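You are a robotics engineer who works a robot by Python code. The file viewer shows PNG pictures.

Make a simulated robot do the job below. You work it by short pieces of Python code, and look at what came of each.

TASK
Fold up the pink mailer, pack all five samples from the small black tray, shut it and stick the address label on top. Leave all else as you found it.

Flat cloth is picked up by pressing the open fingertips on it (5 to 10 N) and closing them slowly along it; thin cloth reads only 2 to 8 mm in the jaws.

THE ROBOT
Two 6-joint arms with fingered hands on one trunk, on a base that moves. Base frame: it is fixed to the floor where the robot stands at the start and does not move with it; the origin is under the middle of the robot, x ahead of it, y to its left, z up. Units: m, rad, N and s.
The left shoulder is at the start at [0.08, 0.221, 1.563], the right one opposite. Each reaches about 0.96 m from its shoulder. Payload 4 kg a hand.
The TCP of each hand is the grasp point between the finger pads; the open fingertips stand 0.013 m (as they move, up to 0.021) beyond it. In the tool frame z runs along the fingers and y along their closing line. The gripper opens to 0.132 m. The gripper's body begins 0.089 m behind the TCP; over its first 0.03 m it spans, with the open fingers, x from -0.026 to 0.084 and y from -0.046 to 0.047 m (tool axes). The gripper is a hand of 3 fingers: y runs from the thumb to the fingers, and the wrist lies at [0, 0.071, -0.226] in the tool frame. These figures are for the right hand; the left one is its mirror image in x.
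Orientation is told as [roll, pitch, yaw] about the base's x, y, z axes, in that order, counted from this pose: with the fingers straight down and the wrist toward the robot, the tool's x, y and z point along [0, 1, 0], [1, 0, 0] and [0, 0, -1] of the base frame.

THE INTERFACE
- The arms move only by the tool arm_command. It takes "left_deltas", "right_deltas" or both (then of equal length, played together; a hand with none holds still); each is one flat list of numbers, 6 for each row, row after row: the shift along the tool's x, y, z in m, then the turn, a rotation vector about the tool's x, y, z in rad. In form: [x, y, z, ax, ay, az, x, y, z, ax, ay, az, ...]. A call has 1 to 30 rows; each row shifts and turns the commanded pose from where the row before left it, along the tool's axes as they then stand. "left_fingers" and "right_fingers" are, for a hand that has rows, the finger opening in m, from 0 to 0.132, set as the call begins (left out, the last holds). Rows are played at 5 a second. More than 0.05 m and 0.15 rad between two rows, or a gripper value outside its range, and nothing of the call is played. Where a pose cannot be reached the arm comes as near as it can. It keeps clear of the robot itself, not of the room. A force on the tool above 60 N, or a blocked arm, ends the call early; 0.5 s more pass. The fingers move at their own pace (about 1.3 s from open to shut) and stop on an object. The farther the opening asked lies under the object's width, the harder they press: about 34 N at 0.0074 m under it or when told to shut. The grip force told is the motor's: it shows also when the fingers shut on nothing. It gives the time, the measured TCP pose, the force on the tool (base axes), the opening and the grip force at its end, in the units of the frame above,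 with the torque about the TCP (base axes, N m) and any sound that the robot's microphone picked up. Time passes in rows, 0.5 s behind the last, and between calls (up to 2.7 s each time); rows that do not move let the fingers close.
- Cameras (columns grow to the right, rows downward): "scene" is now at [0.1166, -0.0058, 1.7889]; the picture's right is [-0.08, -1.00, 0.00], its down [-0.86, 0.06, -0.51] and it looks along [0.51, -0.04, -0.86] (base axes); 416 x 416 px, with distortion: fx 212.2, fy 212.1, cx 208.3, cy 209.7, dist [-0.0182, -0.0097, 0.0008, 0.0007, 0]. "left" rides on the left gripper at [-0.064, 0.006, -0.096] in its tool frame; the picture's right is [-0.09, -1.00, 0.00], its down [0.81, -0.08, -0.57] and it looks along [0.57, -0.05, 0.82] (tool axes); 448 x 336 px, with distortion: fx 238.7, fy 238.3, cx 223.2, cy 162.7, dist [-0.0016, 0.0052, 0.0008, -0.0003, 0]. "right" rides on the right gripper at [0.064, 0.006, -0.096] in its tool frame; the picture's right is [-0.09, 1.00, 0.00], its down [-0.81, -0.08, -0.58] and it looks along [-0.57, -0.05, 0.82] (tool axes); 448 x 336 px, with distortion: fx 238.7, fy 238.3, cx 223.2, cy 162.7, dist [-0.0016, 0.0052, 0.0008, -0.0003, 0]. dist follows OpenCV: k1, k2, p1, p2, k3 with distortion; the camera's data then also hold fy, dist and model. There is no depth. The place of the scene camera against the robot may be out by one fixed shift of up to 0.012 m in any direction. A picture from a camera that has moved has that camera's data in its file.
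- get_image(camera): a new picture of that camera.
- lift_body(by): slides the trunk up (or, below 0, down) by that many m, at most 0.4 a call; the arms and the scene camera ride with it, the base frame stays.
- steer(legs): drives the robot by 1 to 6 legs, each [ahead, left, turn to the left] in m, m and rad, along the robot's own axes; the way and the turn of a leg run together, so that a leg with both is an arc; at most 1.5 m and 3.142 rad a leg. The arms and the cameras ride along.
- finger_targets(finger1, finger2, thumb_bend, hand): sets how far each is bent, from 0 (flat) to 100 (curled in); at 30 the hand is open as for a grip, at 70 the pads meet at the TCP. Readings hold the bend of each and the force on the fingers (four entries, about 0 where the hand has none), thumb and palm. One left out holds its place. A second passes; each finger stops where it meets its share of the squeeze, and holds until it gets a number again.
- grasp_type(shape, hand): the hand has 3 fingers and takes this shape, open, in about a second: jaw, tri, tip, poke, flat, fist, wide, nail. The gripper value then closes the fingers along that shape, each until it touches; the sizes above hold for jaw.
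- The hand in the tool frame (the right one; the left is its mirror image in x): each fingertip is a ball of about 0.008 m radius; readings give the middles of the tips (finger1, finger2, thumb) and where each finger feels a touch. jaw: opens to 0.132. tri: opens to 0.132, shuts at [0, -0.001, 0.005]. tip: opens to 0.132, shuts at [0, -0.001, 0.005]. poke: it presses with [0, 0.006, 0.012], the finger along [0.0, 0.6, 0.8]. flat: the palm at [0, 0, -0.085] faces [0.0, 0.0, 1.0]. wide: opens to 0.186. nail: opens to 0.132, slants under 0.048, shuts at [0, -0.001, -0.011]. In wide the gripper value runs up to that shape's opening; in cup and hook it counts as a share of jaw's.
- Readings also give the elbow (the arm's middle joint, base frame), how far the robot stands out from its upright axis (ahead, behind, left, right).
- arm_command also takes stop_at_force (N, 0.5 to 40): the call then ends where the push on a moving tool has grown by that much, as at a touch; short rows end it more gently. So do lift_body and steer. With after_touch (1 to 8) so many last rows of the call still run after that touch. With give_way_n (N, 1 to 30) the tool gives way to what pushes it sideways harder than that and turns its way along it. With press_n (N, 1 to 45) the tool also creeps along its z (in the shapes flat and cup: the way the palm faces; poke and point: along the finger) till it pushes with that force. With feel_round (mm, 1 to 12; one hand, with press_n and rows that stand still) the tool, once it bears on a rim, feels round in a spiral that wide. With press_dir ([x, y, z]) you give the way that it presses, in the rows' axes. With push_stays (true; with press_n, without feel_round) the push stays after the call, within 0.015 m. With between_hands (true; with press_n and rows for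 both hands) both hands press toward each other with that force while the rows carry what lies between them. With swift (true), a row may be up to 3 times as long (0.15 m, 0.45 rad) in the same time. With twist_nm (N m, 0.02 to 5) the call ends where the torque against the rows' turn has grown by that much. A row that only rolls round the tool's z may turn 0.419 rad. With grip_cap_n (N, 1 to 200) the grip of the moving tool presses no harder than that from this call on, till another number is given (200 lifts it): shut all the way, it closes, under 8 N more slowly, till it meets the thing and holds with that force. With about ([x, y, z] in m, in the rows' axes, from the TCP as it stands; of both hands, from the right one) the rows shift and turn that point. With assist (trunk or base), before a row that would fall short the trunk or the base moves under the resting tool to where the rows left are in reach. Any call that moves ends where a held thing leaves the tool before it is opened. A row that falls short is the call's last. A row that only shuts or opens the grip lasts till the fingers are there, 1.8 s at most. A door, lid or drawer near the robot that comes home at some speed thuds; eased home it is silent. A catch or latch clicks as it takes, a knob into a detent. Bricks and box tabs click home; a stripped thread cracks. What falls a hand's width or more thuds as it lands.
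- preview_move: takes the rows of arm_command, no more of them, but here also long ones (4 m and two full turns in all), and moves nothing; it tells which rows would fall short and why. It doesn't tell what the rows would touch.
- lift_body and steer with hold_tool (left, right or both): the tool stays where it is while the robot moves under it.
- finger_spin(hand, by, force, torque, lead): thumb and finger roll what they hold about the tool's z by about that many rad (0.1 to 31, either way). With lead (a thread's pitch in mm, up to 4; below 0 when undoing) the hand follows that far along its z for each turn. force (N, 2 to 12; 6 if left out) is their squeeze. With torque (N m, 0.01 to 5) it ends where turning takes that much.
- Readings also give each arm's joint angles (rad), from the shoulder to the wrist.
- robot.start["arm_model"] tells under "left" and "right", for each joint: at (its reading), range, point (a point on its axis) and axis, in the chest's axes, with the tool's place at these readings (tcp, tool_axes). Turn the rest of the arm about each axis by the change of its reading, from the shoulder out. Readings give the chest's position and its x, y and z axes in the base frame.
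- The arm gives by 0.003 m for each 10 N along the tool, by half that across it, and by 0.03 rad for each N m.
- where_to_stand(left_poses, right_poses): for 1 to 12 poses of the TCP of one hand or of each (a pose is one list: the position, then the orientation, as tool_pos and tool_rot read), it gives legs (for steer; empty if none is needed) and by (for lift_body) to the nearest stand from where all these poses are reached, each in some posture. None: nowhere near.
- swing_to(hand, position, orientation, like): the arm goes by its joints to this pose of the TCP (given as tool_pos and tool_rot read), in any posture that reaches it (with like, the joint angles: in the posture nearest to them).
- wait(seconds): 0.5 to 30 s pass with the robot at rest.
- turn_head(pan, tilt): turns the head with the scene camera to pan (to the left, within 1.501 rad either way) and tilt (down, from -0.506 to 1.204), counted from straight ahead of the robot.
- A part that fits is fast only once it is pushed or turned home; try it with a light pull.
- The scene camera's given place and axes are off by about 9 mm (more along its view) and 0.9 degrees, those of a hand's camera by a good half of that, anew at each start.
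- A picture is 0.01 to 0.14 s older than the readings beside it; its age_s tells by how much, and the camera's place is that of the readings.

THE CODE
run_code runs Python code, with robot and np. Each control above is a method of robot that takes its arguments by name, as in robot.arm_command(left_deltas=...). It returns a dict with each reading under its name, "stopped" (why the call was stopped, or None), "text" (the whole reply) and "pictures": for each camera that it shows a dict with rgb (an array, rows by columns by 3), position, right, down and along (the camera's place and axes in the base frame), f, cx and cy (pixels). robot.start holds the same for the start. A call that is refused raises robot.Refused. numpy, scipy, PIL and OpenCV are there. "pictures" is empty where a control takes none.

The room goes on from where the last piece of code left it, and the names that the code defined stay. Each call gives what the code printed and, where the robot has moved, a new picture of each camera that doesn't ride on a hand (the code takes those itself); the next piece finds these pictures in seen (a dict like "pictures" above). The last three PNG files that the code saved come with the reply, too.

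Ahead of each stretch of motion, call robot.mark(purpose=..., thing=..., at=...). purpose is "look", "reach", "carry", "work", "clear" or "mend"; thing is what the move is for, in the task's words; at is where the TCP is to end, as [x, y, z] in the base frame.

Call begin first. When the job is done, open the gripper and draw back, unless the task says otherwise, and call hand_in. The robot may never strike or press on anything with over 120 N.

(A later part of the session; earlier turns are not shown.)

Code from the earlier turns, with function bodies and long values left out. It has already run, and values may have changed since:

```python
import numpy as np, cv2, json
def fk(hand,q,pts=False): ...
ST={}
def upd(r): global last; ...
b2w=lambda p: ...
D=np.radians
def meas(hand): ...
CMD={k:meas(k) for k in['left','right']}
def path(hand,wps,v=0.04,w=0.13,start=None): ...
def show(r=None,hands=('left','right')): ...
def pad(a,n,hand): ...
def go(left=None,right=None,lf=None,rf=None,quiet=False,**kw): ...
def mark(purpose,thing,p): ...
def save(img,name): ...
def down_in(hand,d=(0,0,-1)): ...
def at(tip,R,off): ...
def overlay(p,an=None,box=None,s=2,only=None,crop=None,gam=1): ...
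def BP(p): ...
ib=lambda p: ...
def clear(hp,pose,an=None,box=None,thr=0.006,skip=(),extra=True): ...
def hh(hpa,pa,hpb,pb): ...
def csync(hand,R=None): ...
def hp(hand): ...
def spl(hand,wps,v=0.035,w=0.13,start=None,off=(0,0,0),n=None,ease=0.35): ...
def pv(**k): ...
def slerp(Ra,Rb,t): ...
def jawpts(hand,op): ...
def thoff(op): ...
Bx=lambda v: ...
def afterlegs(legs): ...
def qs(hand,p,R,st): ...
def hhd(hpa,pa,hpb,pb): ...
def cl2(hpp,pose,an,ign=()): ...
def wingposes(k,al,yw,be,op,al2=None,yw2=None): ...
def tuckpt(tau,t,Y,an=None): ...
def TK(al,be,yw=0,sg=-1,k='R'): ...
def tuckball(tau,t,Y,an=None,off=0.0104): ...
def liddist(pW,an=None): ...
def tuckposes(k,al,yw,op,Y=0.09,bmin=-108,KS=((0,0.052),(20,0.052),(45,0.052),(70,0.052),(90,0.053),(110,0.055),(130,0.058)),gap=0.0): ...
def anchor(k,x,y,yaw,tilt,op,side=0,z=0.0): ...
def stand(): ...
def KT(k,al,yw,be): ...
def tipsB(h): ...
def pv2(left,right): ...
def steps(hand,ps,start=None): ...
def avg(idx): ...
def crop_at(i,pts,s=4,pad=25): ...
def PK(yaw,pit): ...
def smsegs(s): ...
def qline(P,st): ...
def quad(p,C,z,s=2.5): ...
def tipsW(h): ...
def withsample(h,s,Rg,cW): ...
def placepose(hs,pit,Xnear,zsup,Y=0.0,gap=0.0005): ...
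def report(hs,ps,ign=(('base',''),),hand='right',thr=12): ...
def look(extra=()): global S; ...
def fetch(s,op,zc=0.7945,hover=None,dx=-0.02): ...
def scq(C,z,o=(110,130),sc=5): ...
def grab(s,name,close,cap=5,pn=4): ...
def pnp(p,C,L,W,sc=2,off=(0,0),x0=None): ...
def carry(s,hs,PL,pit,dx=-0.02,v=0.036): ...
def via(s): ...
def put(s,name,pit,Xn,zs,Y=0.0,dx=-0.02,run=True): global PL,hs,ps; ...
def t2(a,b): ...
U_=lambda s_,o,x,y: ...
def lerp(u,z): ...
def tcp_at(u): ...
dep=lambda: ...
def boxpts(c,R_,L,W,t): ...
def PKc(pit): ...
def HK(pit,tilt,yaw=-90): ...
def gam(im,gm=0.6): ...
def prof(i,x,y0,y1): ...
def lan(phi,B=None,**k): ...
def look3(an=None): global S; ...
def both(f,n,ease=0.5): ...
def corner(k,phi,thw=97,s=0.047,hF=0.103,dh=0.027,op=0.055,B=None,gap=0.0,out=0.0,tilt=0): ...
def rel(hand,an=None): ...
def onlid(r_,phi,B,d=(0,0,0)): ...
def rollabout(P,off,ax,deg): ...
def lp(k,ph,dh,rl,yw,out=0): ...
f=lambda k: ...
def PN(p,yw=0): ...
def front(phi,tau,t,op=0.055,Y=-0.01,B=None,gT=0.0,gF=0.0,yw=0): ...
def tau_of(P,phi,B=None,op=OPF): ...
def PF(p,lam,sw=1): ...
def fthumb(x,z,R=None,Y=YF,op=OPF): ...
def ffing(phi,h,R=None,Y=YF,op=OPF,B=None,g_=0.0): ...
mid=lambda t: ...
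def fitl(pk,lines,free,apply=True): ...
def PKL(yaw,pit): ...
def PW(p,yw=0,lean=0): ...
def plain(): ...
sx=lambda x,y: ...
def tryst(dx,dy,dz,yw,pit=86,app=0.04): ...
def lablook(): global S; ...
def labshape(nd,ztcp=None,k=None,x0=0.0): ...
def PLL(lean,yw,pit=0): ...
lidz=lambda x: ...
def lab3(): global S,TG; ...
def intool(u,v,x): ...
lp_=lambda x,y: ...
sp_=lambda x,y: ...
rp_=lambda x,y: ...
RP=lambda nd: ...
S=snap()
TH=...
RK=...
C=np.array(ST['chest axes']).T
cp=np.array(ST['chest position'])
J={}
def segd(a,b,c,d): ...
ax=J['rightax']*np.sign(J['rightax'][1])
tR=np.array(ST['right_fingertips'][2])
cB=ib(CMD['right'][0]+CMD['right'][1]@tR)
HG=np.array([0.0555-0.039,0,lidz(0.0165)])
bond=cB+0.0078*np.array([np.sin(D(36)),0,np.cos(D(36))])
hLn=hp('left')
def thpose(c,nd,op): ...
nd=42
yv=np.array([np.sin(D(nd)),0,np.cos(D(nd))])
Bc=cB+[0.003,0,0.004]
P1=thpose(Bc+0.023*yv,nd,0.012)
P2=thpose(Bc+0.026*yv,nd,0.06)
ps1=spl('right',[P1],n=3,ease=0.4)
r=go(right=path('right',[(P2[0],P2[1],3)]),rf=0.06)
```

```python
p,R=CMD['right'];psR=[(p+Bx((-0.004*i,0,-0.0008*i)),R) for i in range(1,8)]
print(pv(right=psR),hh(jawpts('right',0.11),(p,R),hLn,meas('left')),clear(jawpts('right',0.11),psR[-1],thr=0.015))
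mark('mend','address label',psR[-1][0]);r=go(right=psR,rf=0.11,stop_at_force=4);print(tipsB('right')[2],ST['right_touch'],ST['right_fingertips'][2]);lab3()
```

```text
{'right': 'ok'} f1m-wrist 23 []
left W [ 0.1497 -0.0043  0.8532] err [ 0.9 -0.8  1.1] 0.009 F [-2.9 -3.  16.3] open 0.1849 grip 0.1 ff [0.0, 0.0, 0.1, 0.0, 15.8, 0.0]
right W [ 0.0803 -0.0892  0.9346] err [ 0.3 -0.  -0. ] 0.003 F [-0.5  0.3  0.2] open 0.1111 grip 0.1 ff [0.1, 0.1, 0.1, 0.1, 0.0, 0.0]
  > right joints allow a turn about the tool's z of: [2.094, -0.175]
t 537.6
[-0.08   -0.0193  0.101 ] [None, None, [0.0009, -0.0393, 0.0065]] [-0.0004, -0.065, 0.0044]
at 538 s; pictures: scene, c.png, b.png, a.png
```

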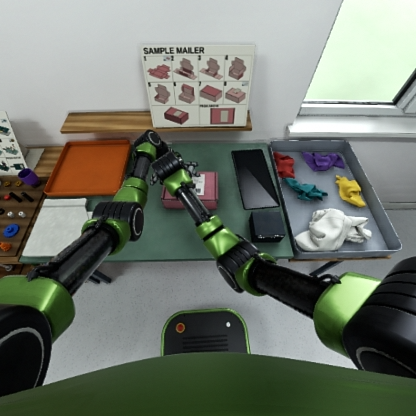

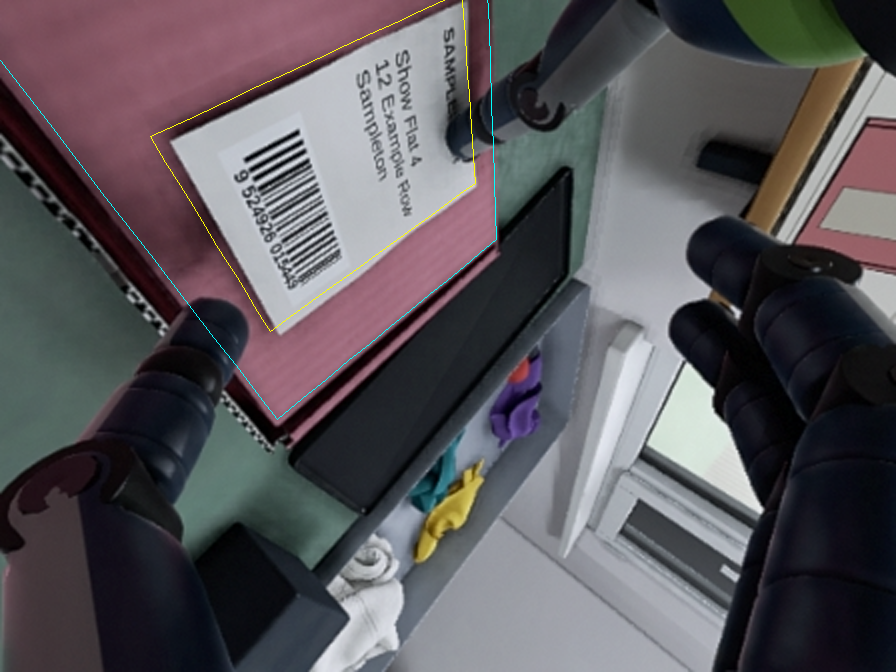

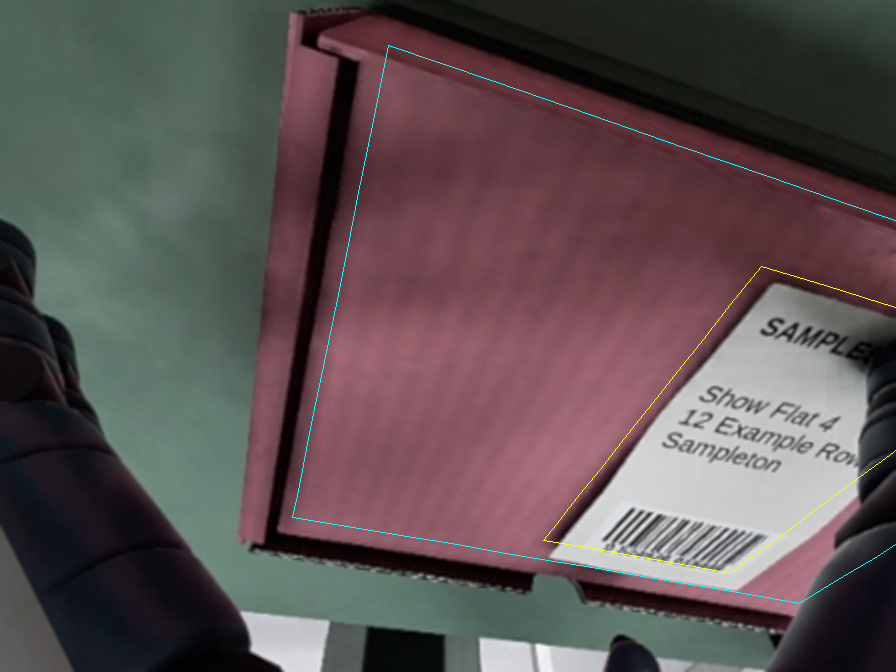

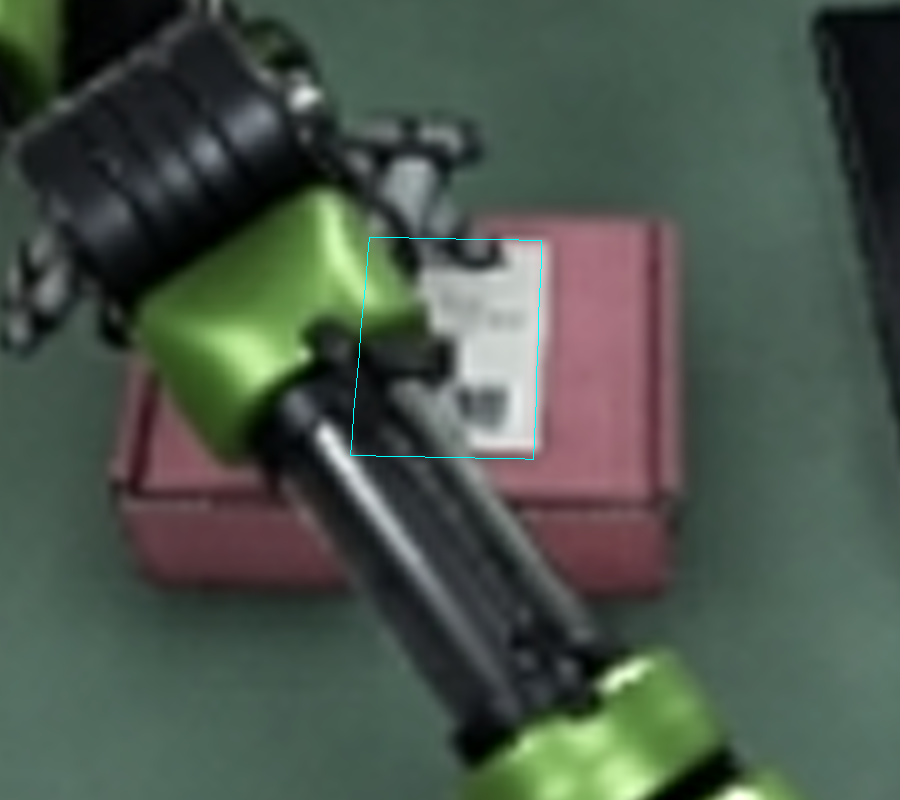

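```python
csync('left',RK);TP=np.array([0.0003,-0.1025,-0.014]);print('commanded tip',ib(CMD['left'][0]+RK@np.array(ST['left_fingertips'][2])).round(4),'actual',tipsB('left')[2])
YT=-0.022;p,R=CMD['right'];RE=PW(62,4)
psR=spl('right',[(p+Bx((-0.04,-0.025,0.003)),slerp(R,RE,0.3)),(np.array([-0.075,-0.20,0.945]),RE)],v=0.028,ease=0.7);n=len(psR)
psL=[CMD['left']]+spl('left',[TH(0.042,0.004,-0.024),TH(0.03,0.011,YT),TH(0.006,0.009,YT),TH(-0.002,-0.001,YT)],n=max(n-1,7),ease=0.4)
hRn=hp('right');report(hRn,psR,ign=());psR=pad(psR,len(psL),'right');ok=pv2(psL,psR);print(ok,min(hhd(hLn,a,hRn,b) for a,b in zip(psL,psR)),clear(hLn,TH(-0.002,-0.01,YT),thr=0.015),clear(hLn,TH(-0.042,-0.01,YT),thr=0.015))
if ok=='ok':
    mark('work','address label',psL[-1][0]);r=go(left=psL,right=psR,quiet=True);print(tipsB('left')[2],ST['left_finger forces'])
    r=go(left=[psL[-1]]*8,press_n=13,press_dir=down_in('left'),push_stays=True);CMD['left']=meas('left');print(tipsB('left')[2],ST['left_touch']);lab3()
```

```text
commanded tip [ 0.0434 -0.0269  0.0712] actual [ 0.0458 -0.0288  0.0853]
n 10 (np.float64(0.026), 0.059)
right n 10 min margin 0.11 at 0 max step 0.12 q end [-0.46 -0.26  0.    2.25 -0.15 -1.64  0.38]
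ok 33.0 ['lid/thd -9'] ['lid/thd -9']
[-0.0004 -0.0219  0.084 ] [0.0, 0.0, 0.1, 0.0, 1.6, 0.0]
left W [0.1045 0.0059 0.8515] err [ 1.6 -0.2 -5.6] 0.039 F [-0.2  5.2 11. ] open 0.1857 grip 0.0 ff [0.1, 0.0, 0.0, 0.1, 11.3, 0.1]
right W [-0.0747 -0.1994  0.9449] err [ 0.3  0.6 -0.1] 0.007 F [ 0.1 -0.1  1.1] open 0.1111 grip 0.0 ff [0.1, 0.0, 0.0, 0.1, 0.1, 0.0]
  > left joints allow a turn about the tool's z of: [1.047, -1.047]
t 542.3
[-0.     -0.0226  0.0836] [None, None, [0.0001, -0.104, -0.009]]
at 542 s; pictures: scene, c.png, b.png, a.png
```

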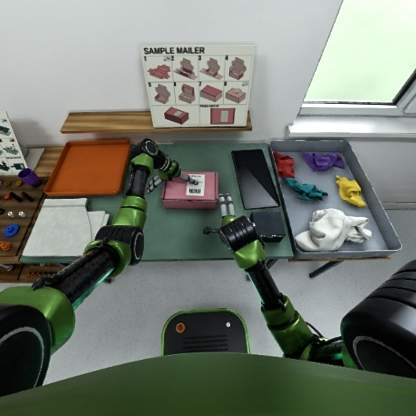

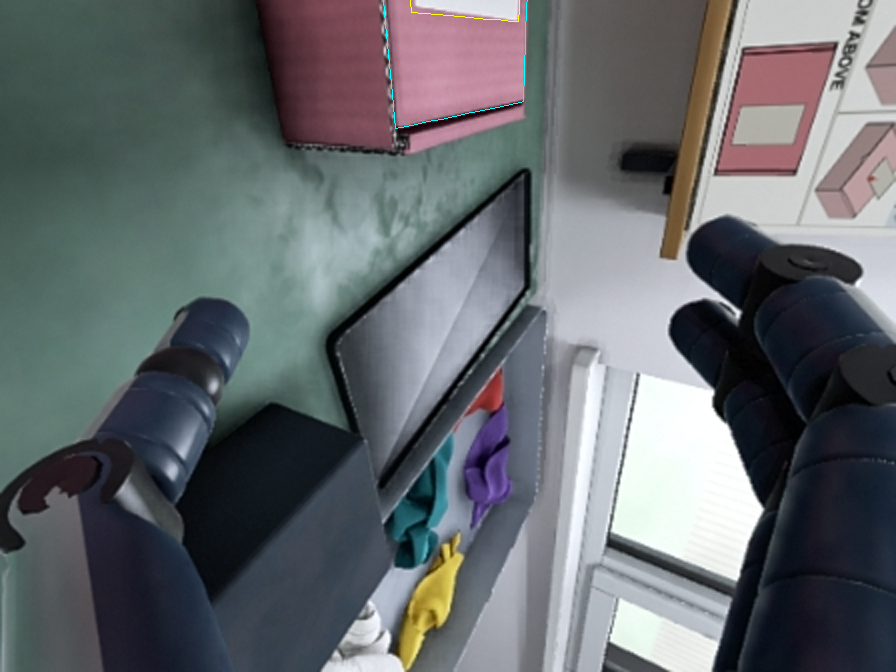

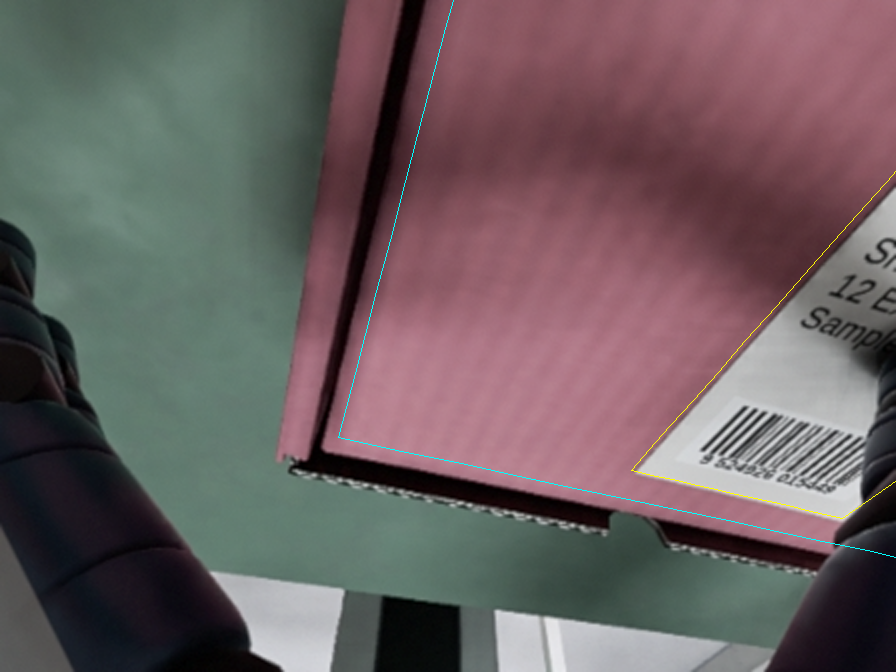

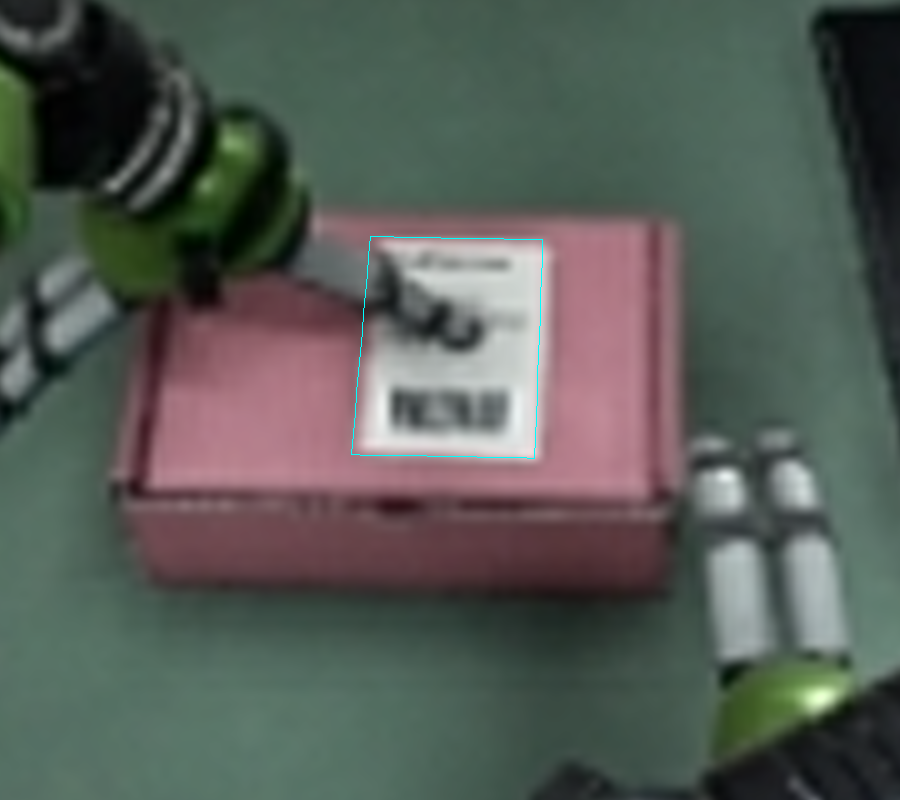

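```python
csync('left',RK)
psL=spl('left',[TH(-0.002,0.004,YT),TH(-0.012,0.011,YT),TH(-0.033,0.009,YT),TH(-0.041,-0.003,YT)],n=7,ease=0.4)
ok=pv(left=psL);print(ok,min(hhd(hLn,a,hRn,meas('right')) for a in psL))
if ok['left']=='ok':
    mark('work','address label',psL[-1][0]);r=go(left=psL,quiet=True);print(tipsB('left')[2],ST['left_finger forces'])
    r=go(left=[psL[-1]]*9,press_n=14,press_dir=down_in('left'),push_stays=True);CMD['left']=meas('left');print(tipsB('left')[2],ST['left_touch']);lab3()
```

```text
{'left': 'ok'} 166.0
[-0.0391 -0.0234  0.0839] [0.0, 0.0, 0.1, 0.0, 3.5, 0.1]
left W [0.0668 0.0088 0.8477] err [ 2.8  0.1 -5.8] 0.040 F [-1.7  3.9 10. ] open 0.1857 grip 0.0 ff [0.0, 0.0, 0.0, 0.1, 9.7, 0.0]
right W [-0.0747 -0.1994  0.9446] err [ 0.3  0.6 -0.4] 0.008 F [ 0.4 -0.4 -0.1] open 0.1111 grip 0.0 ff [0.0, 0.1, 0.0, 0.0, 0.1, 0.0]
  > left joints allow a turn about the tool's z of: [0.873, -1.047]
t 546.6
[-0.038  -0.0247  0.082 ] [None, None, [-0.0001, -0.1055, -0.011]]
at 547 s; pictures: scene, c.png, b.png, a.png
```

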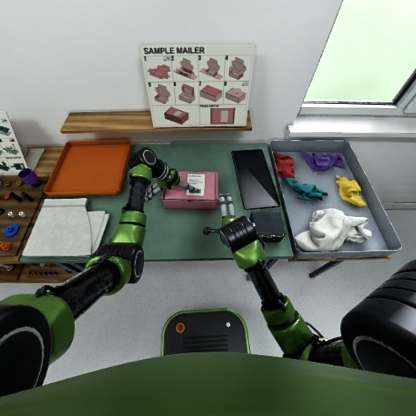

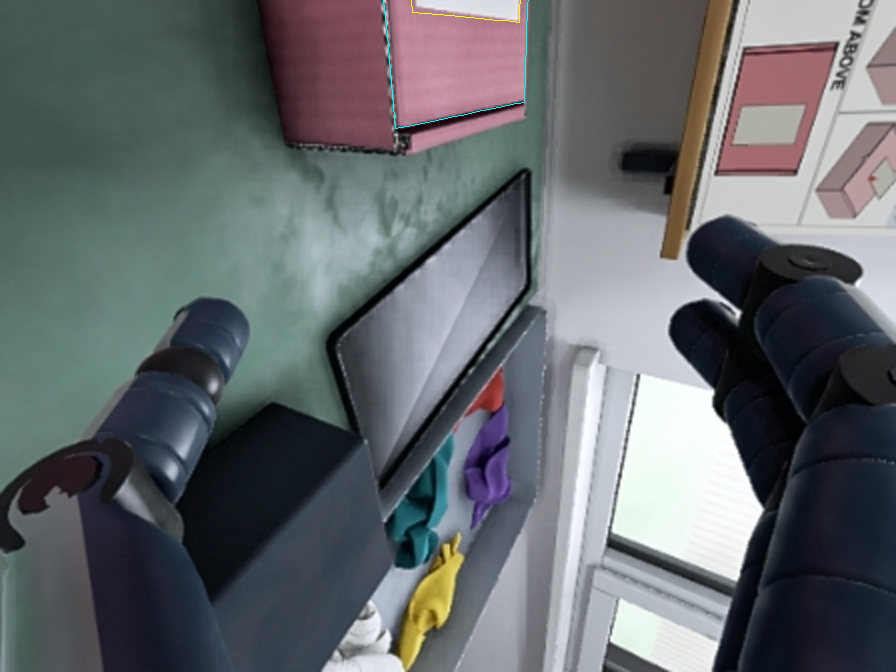

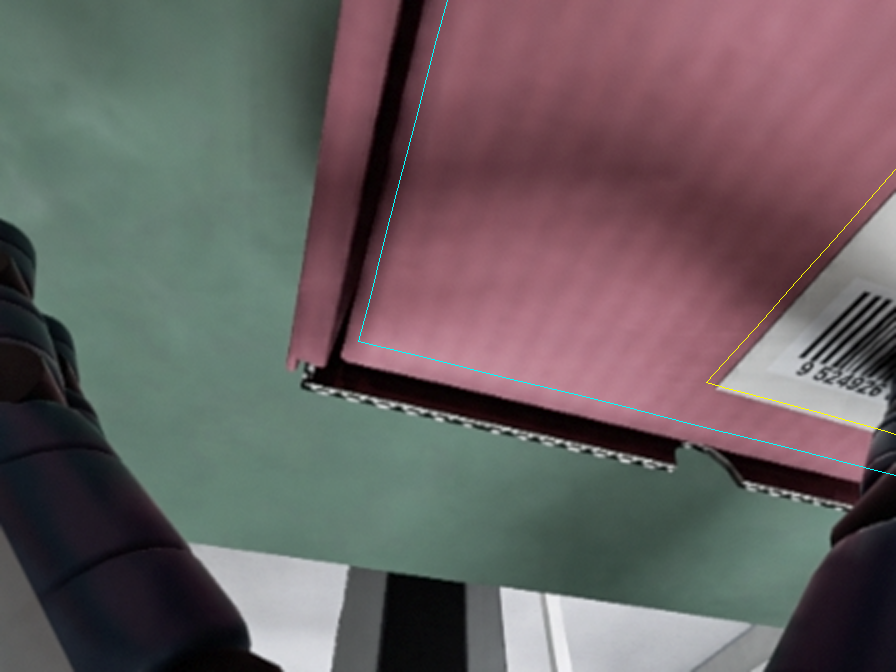

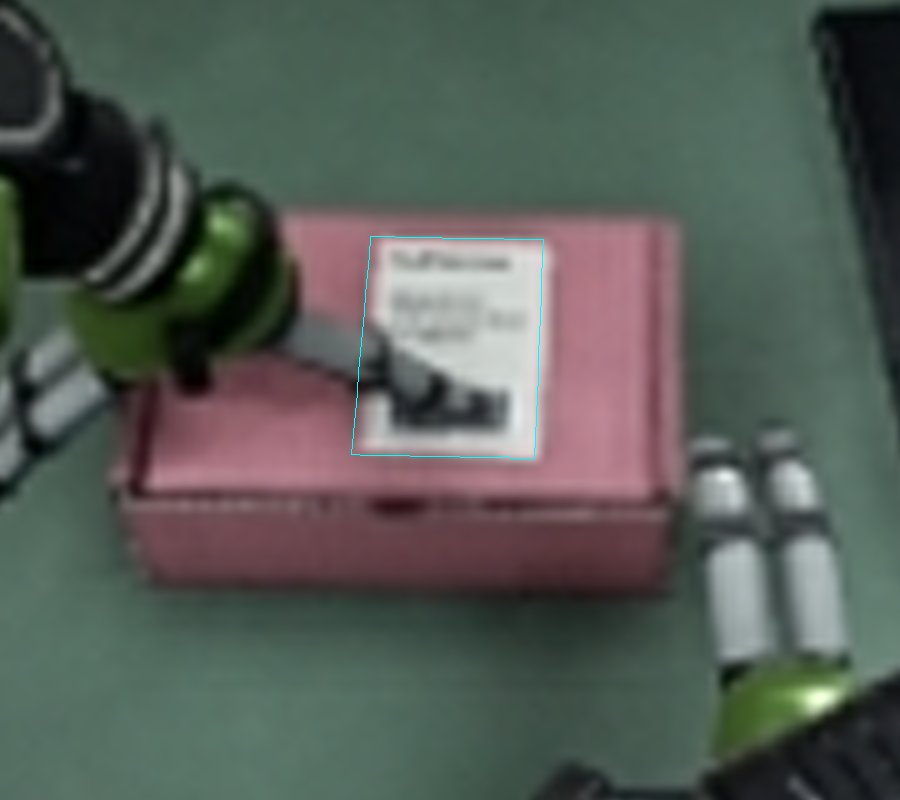

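```python
r=upd(robot.wait(seconds=1.5));show(r,('left',))
csync('left',RK);pl=CMD['left'][0];RLe=PLL(14,4,14)
END=(np.array([-0.06,0.15,0.985]),RLe)
psL=spl('left',[TH(-0.04,0.006,YT),(TH(-0.046,0.04,YT+0.012)[0],slerp(RK,RLe,0.1)),END],v=0.03,ease=0.6)
m=report(hLn,psL[2:],ign=(),hand='left',thr=10);ok=pv(left=psL);print(ok)
if ok['left']=='ok' and ST['left_finger forces'][4]>11:
    mark('clear','mailer',END[0]);r=go(left=psL);lab3()
    save(overlay(S['scene'],s=3,gam=0.9,only=[],crop=(0,30,416,290)),'a.png')
```

```text
left W [0.066  0.005  0.8504] err [-0.8 -3.8  2.7] 0.008 F [ 0.5 -1.5 13.2] open 0.1854 grip 0.1 ff [0.0, 0.0, 0.0, 0.0, 13.4, 0.0]
t 548.1
n 9 (np.float64(0.055), 0.055)
left n 9 min margin -0.02 at 8 max step 0.13 q end [ 0.39  0.18  0.    1.98  1.13 -2.03  1.72]
{'left': 'left hand would fall short: row 11 (row 11: joint 5 at its end (1 is at the shoulder); short by 0.01 m and 0.017 rad; the last pose is in reach with the trunk moved by 0.05 m; with assist the robot looks for a place from which the rows are in reach)\nleft fingertips at the last pose, as now bent (base frame): [[0.651, 0.407, 0.974], [0.628, 0.412, 0.968], [0.584, 0.219, 1.023]]'}
at 548 s; pictures: scene
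```

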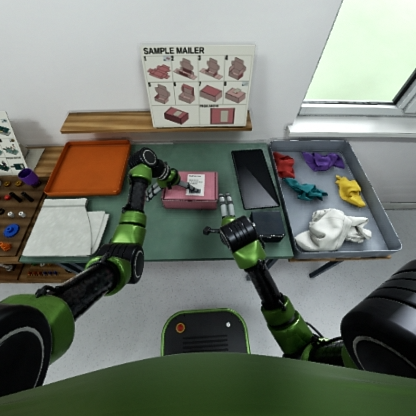

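```python
csync('left',RK);RLe=PLL(8,4,28);END=(np.array([-0.045,0.14,0.97]),RLe)
psL=spl('left',[TH(-0.04,0.006,YT),(TH(-0.046,0.04,YT+0.012)[0],slerp(RK,RLe,0.1)),END],v=0.03,ease=0.6)
m=report(hLn,psL,ign=(),hand='left',thr=10);ok=pv(left=psL);print(ok)
if ok['left']=='ok':
    mark('clear','mailer',END[0]);r=go(left=psL);lab3()
    save(overlay(S['scene'],s=3,gam=0.9,only=[],crop=(0,30,416,290)),'a.png')
```

```text
0 [-0.061  0.079  0.072] (-1.0, 'lid/thd') []
n 11 (np.float64(0.027), 0.075)
left n 11 min margin 0.19 at 10 max step 0.12 q end [ 0.34  0.04  0.    2.09  0.99 -1.82  1.48]
{'left': 'ok'}
left W [-0.0478  0.1392  0.9691] err [-2.8 -0.8 -0.9] 0.005 F [-1.1  0.3 -0.1] open 0.1857 grip 0.1 ff [0.0, 0.1, 0.0, 0.1, 0.0, 0.0]
right W [-0.0751 -0.2006  0.9442] err [-0.1 -0.6 -0.8] 0.008 F [ 0.7 -0.5  0.6] open 0.1111 grip 0.0 ff [0.0, 0.0, 0.0, 0.0, 0.1, 0.0]
  > left joints allow a turn about the tool's z of: [0.175, -1.571]
t 550.9
at 551 s; pictures: scene, c.png, b.png, a.png
```

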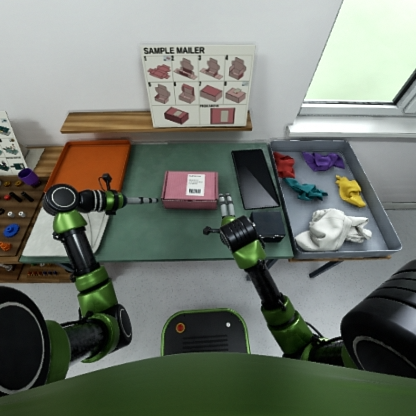

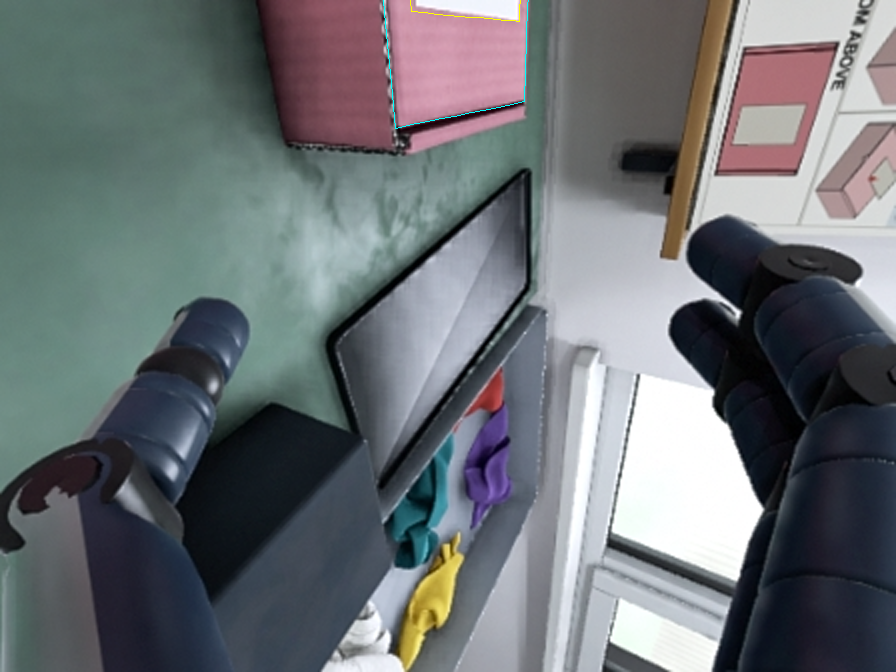

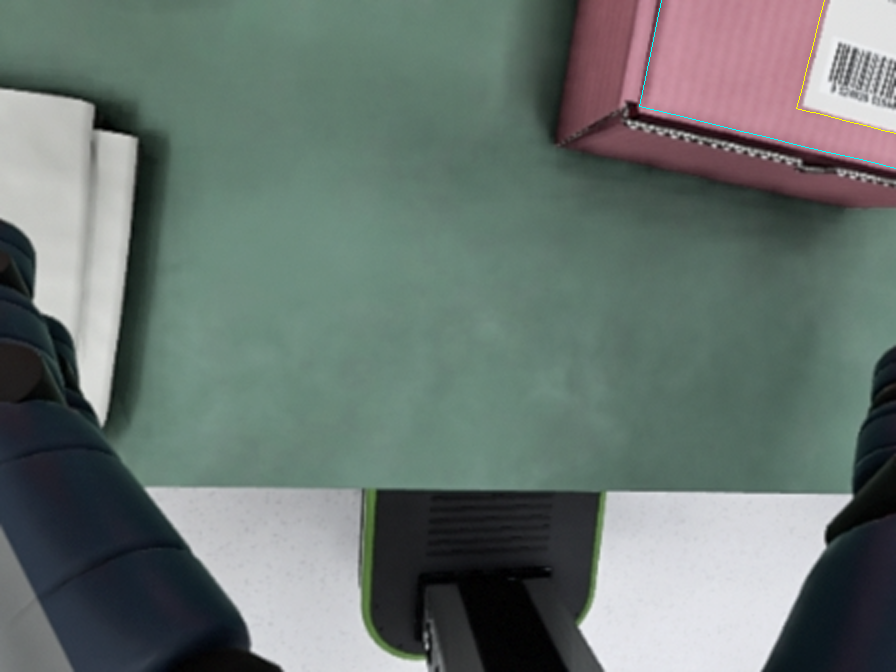

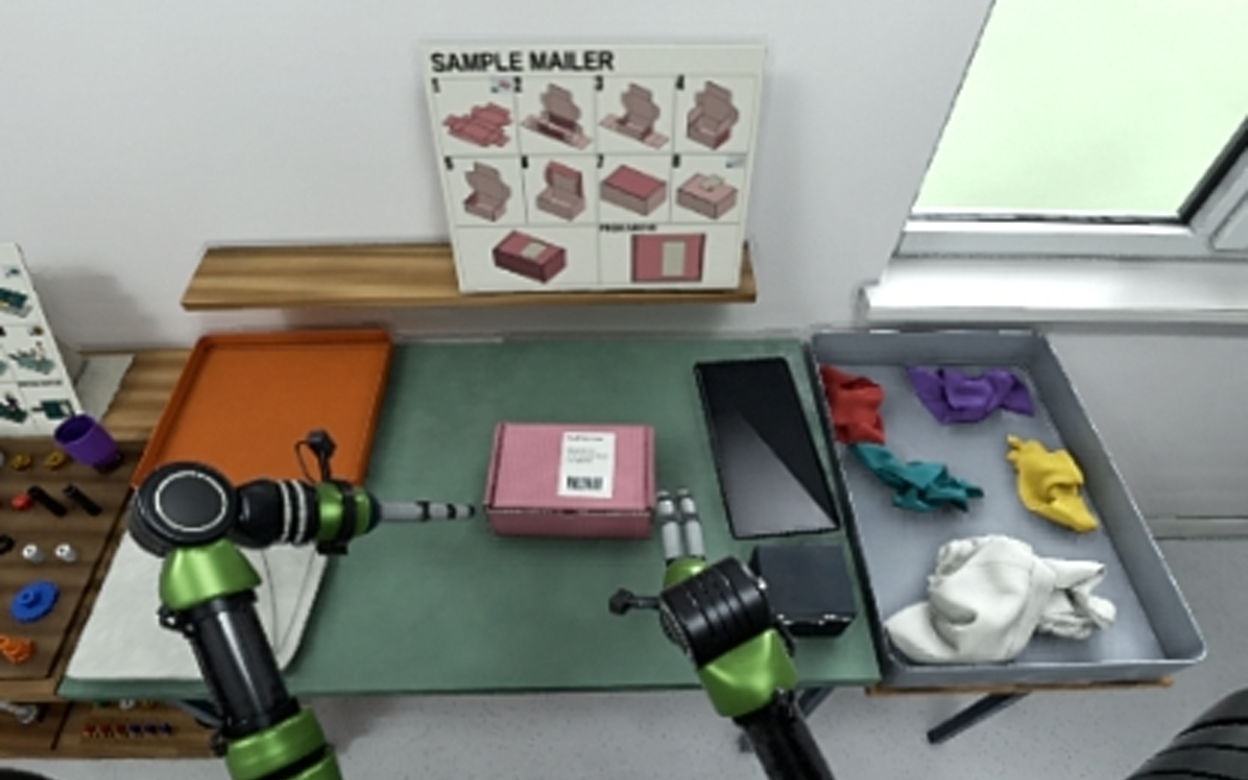

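```python
from PIL import Image
r = robot.get_image(camera="scene")
p = r["pictures"]["scene"]
im = Image.fromarray(np.asarray(p["rgb"]).astype(np.uint8))
im.resize((im.width*3, im.height*3), Image.LANCZOS).save("final_scene.png")
for c in ("left","right"):
    q = robot.get_image(camera=c)["pictures"][c]
    i2 = Image.fromarray(np.asarray(q["rgb"]).astype(np.uint8))
    i2.resize((i2.width*2, i2.height*2), Image.LANCZOS).save(f"final_{c}.png")
print(r["text"][:1500])
```

```text
taken
at 551 s; pictures: final_scene.png, final_left.png, final_right.png
```

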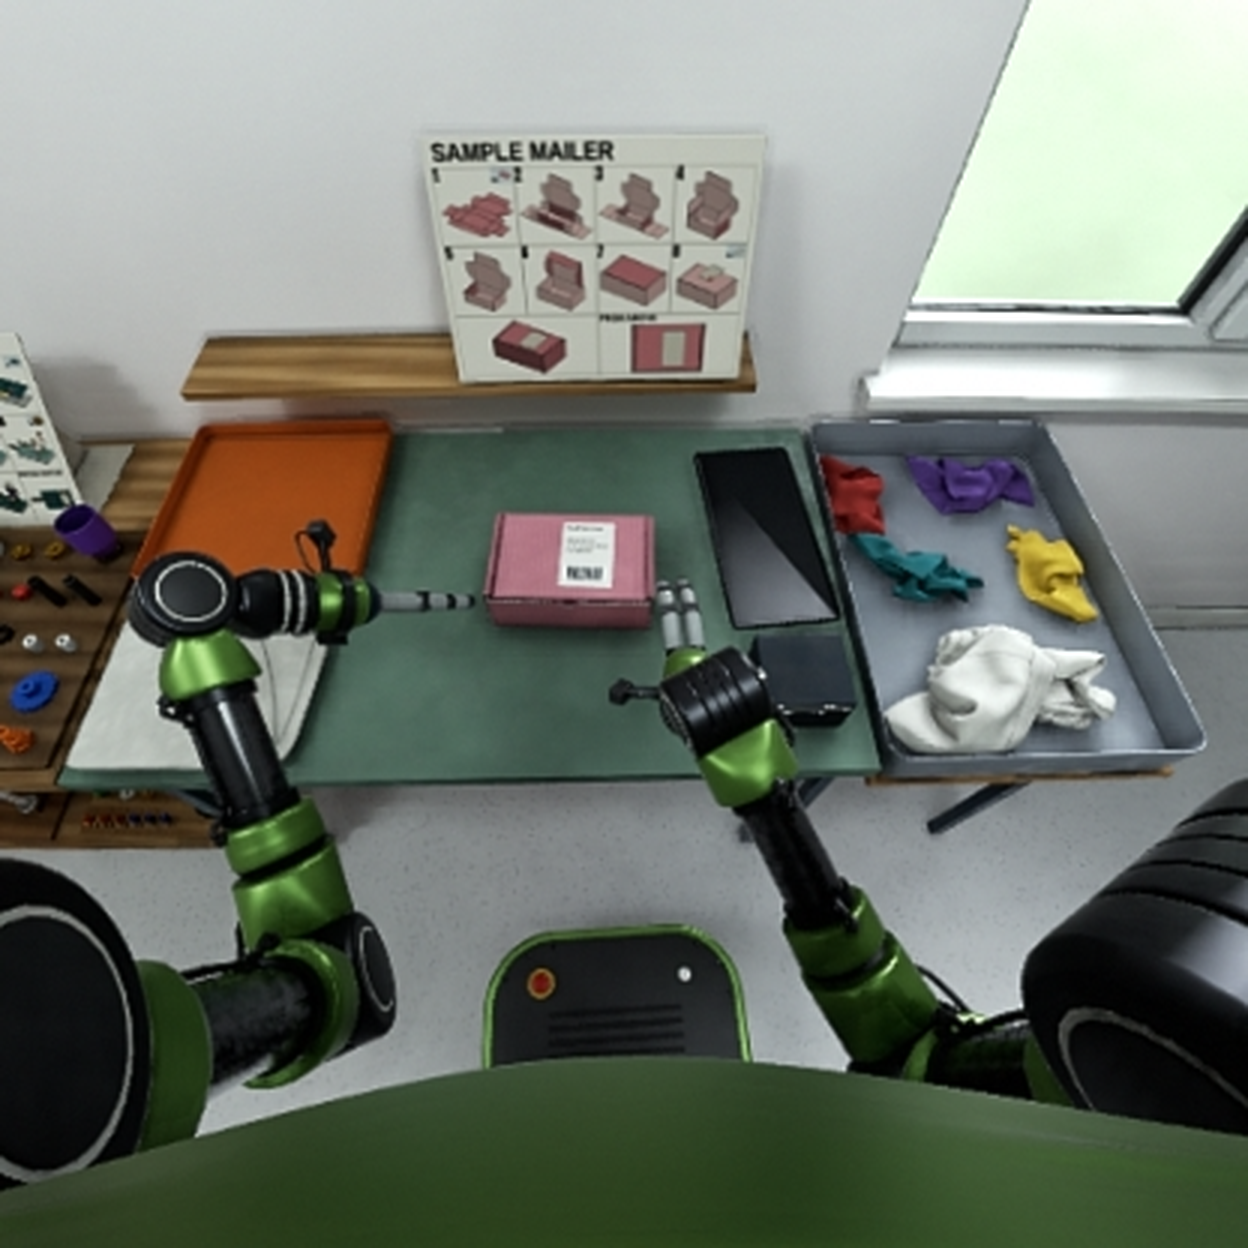

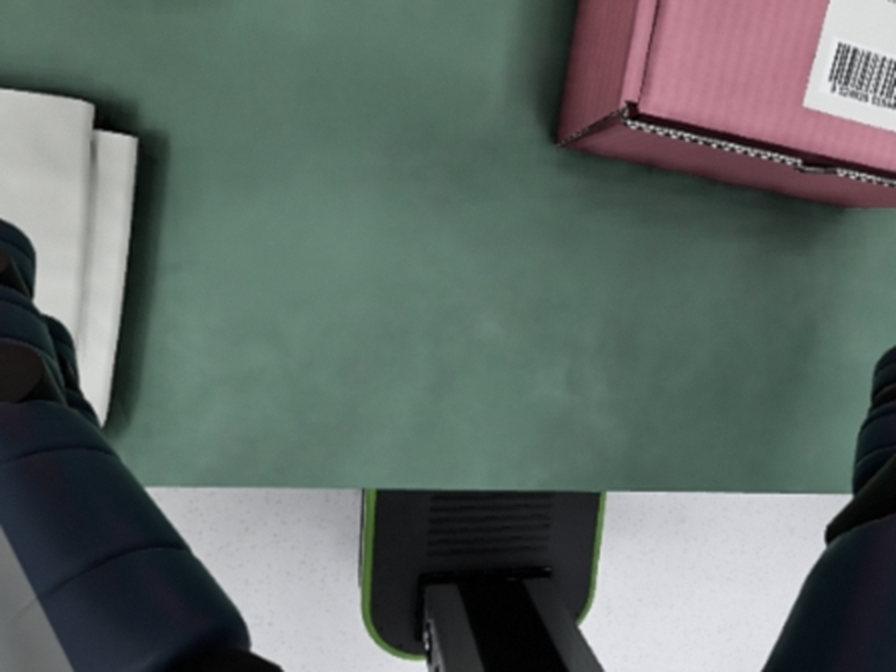

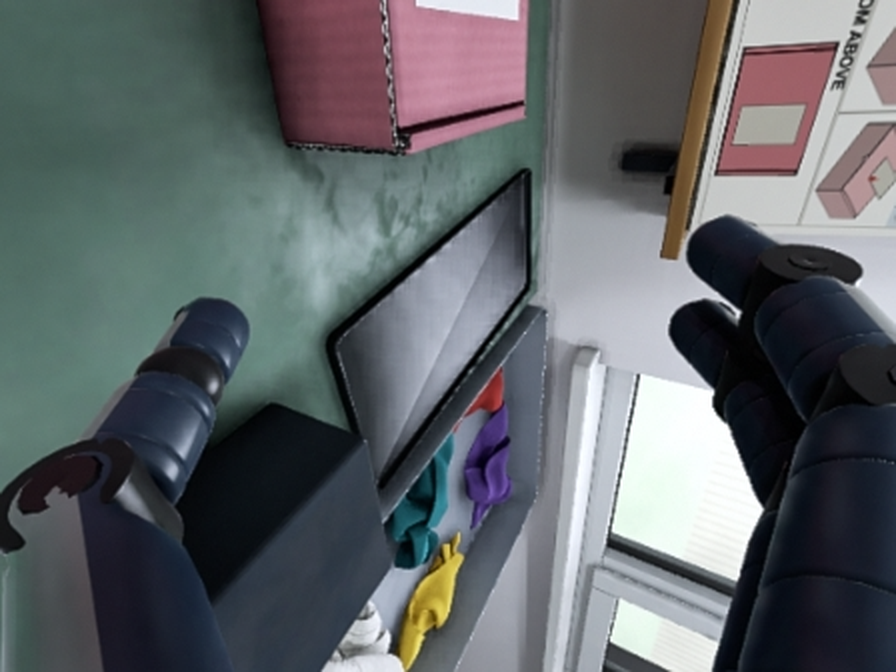

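Request:
hand_in()

```text
Handed in.
```

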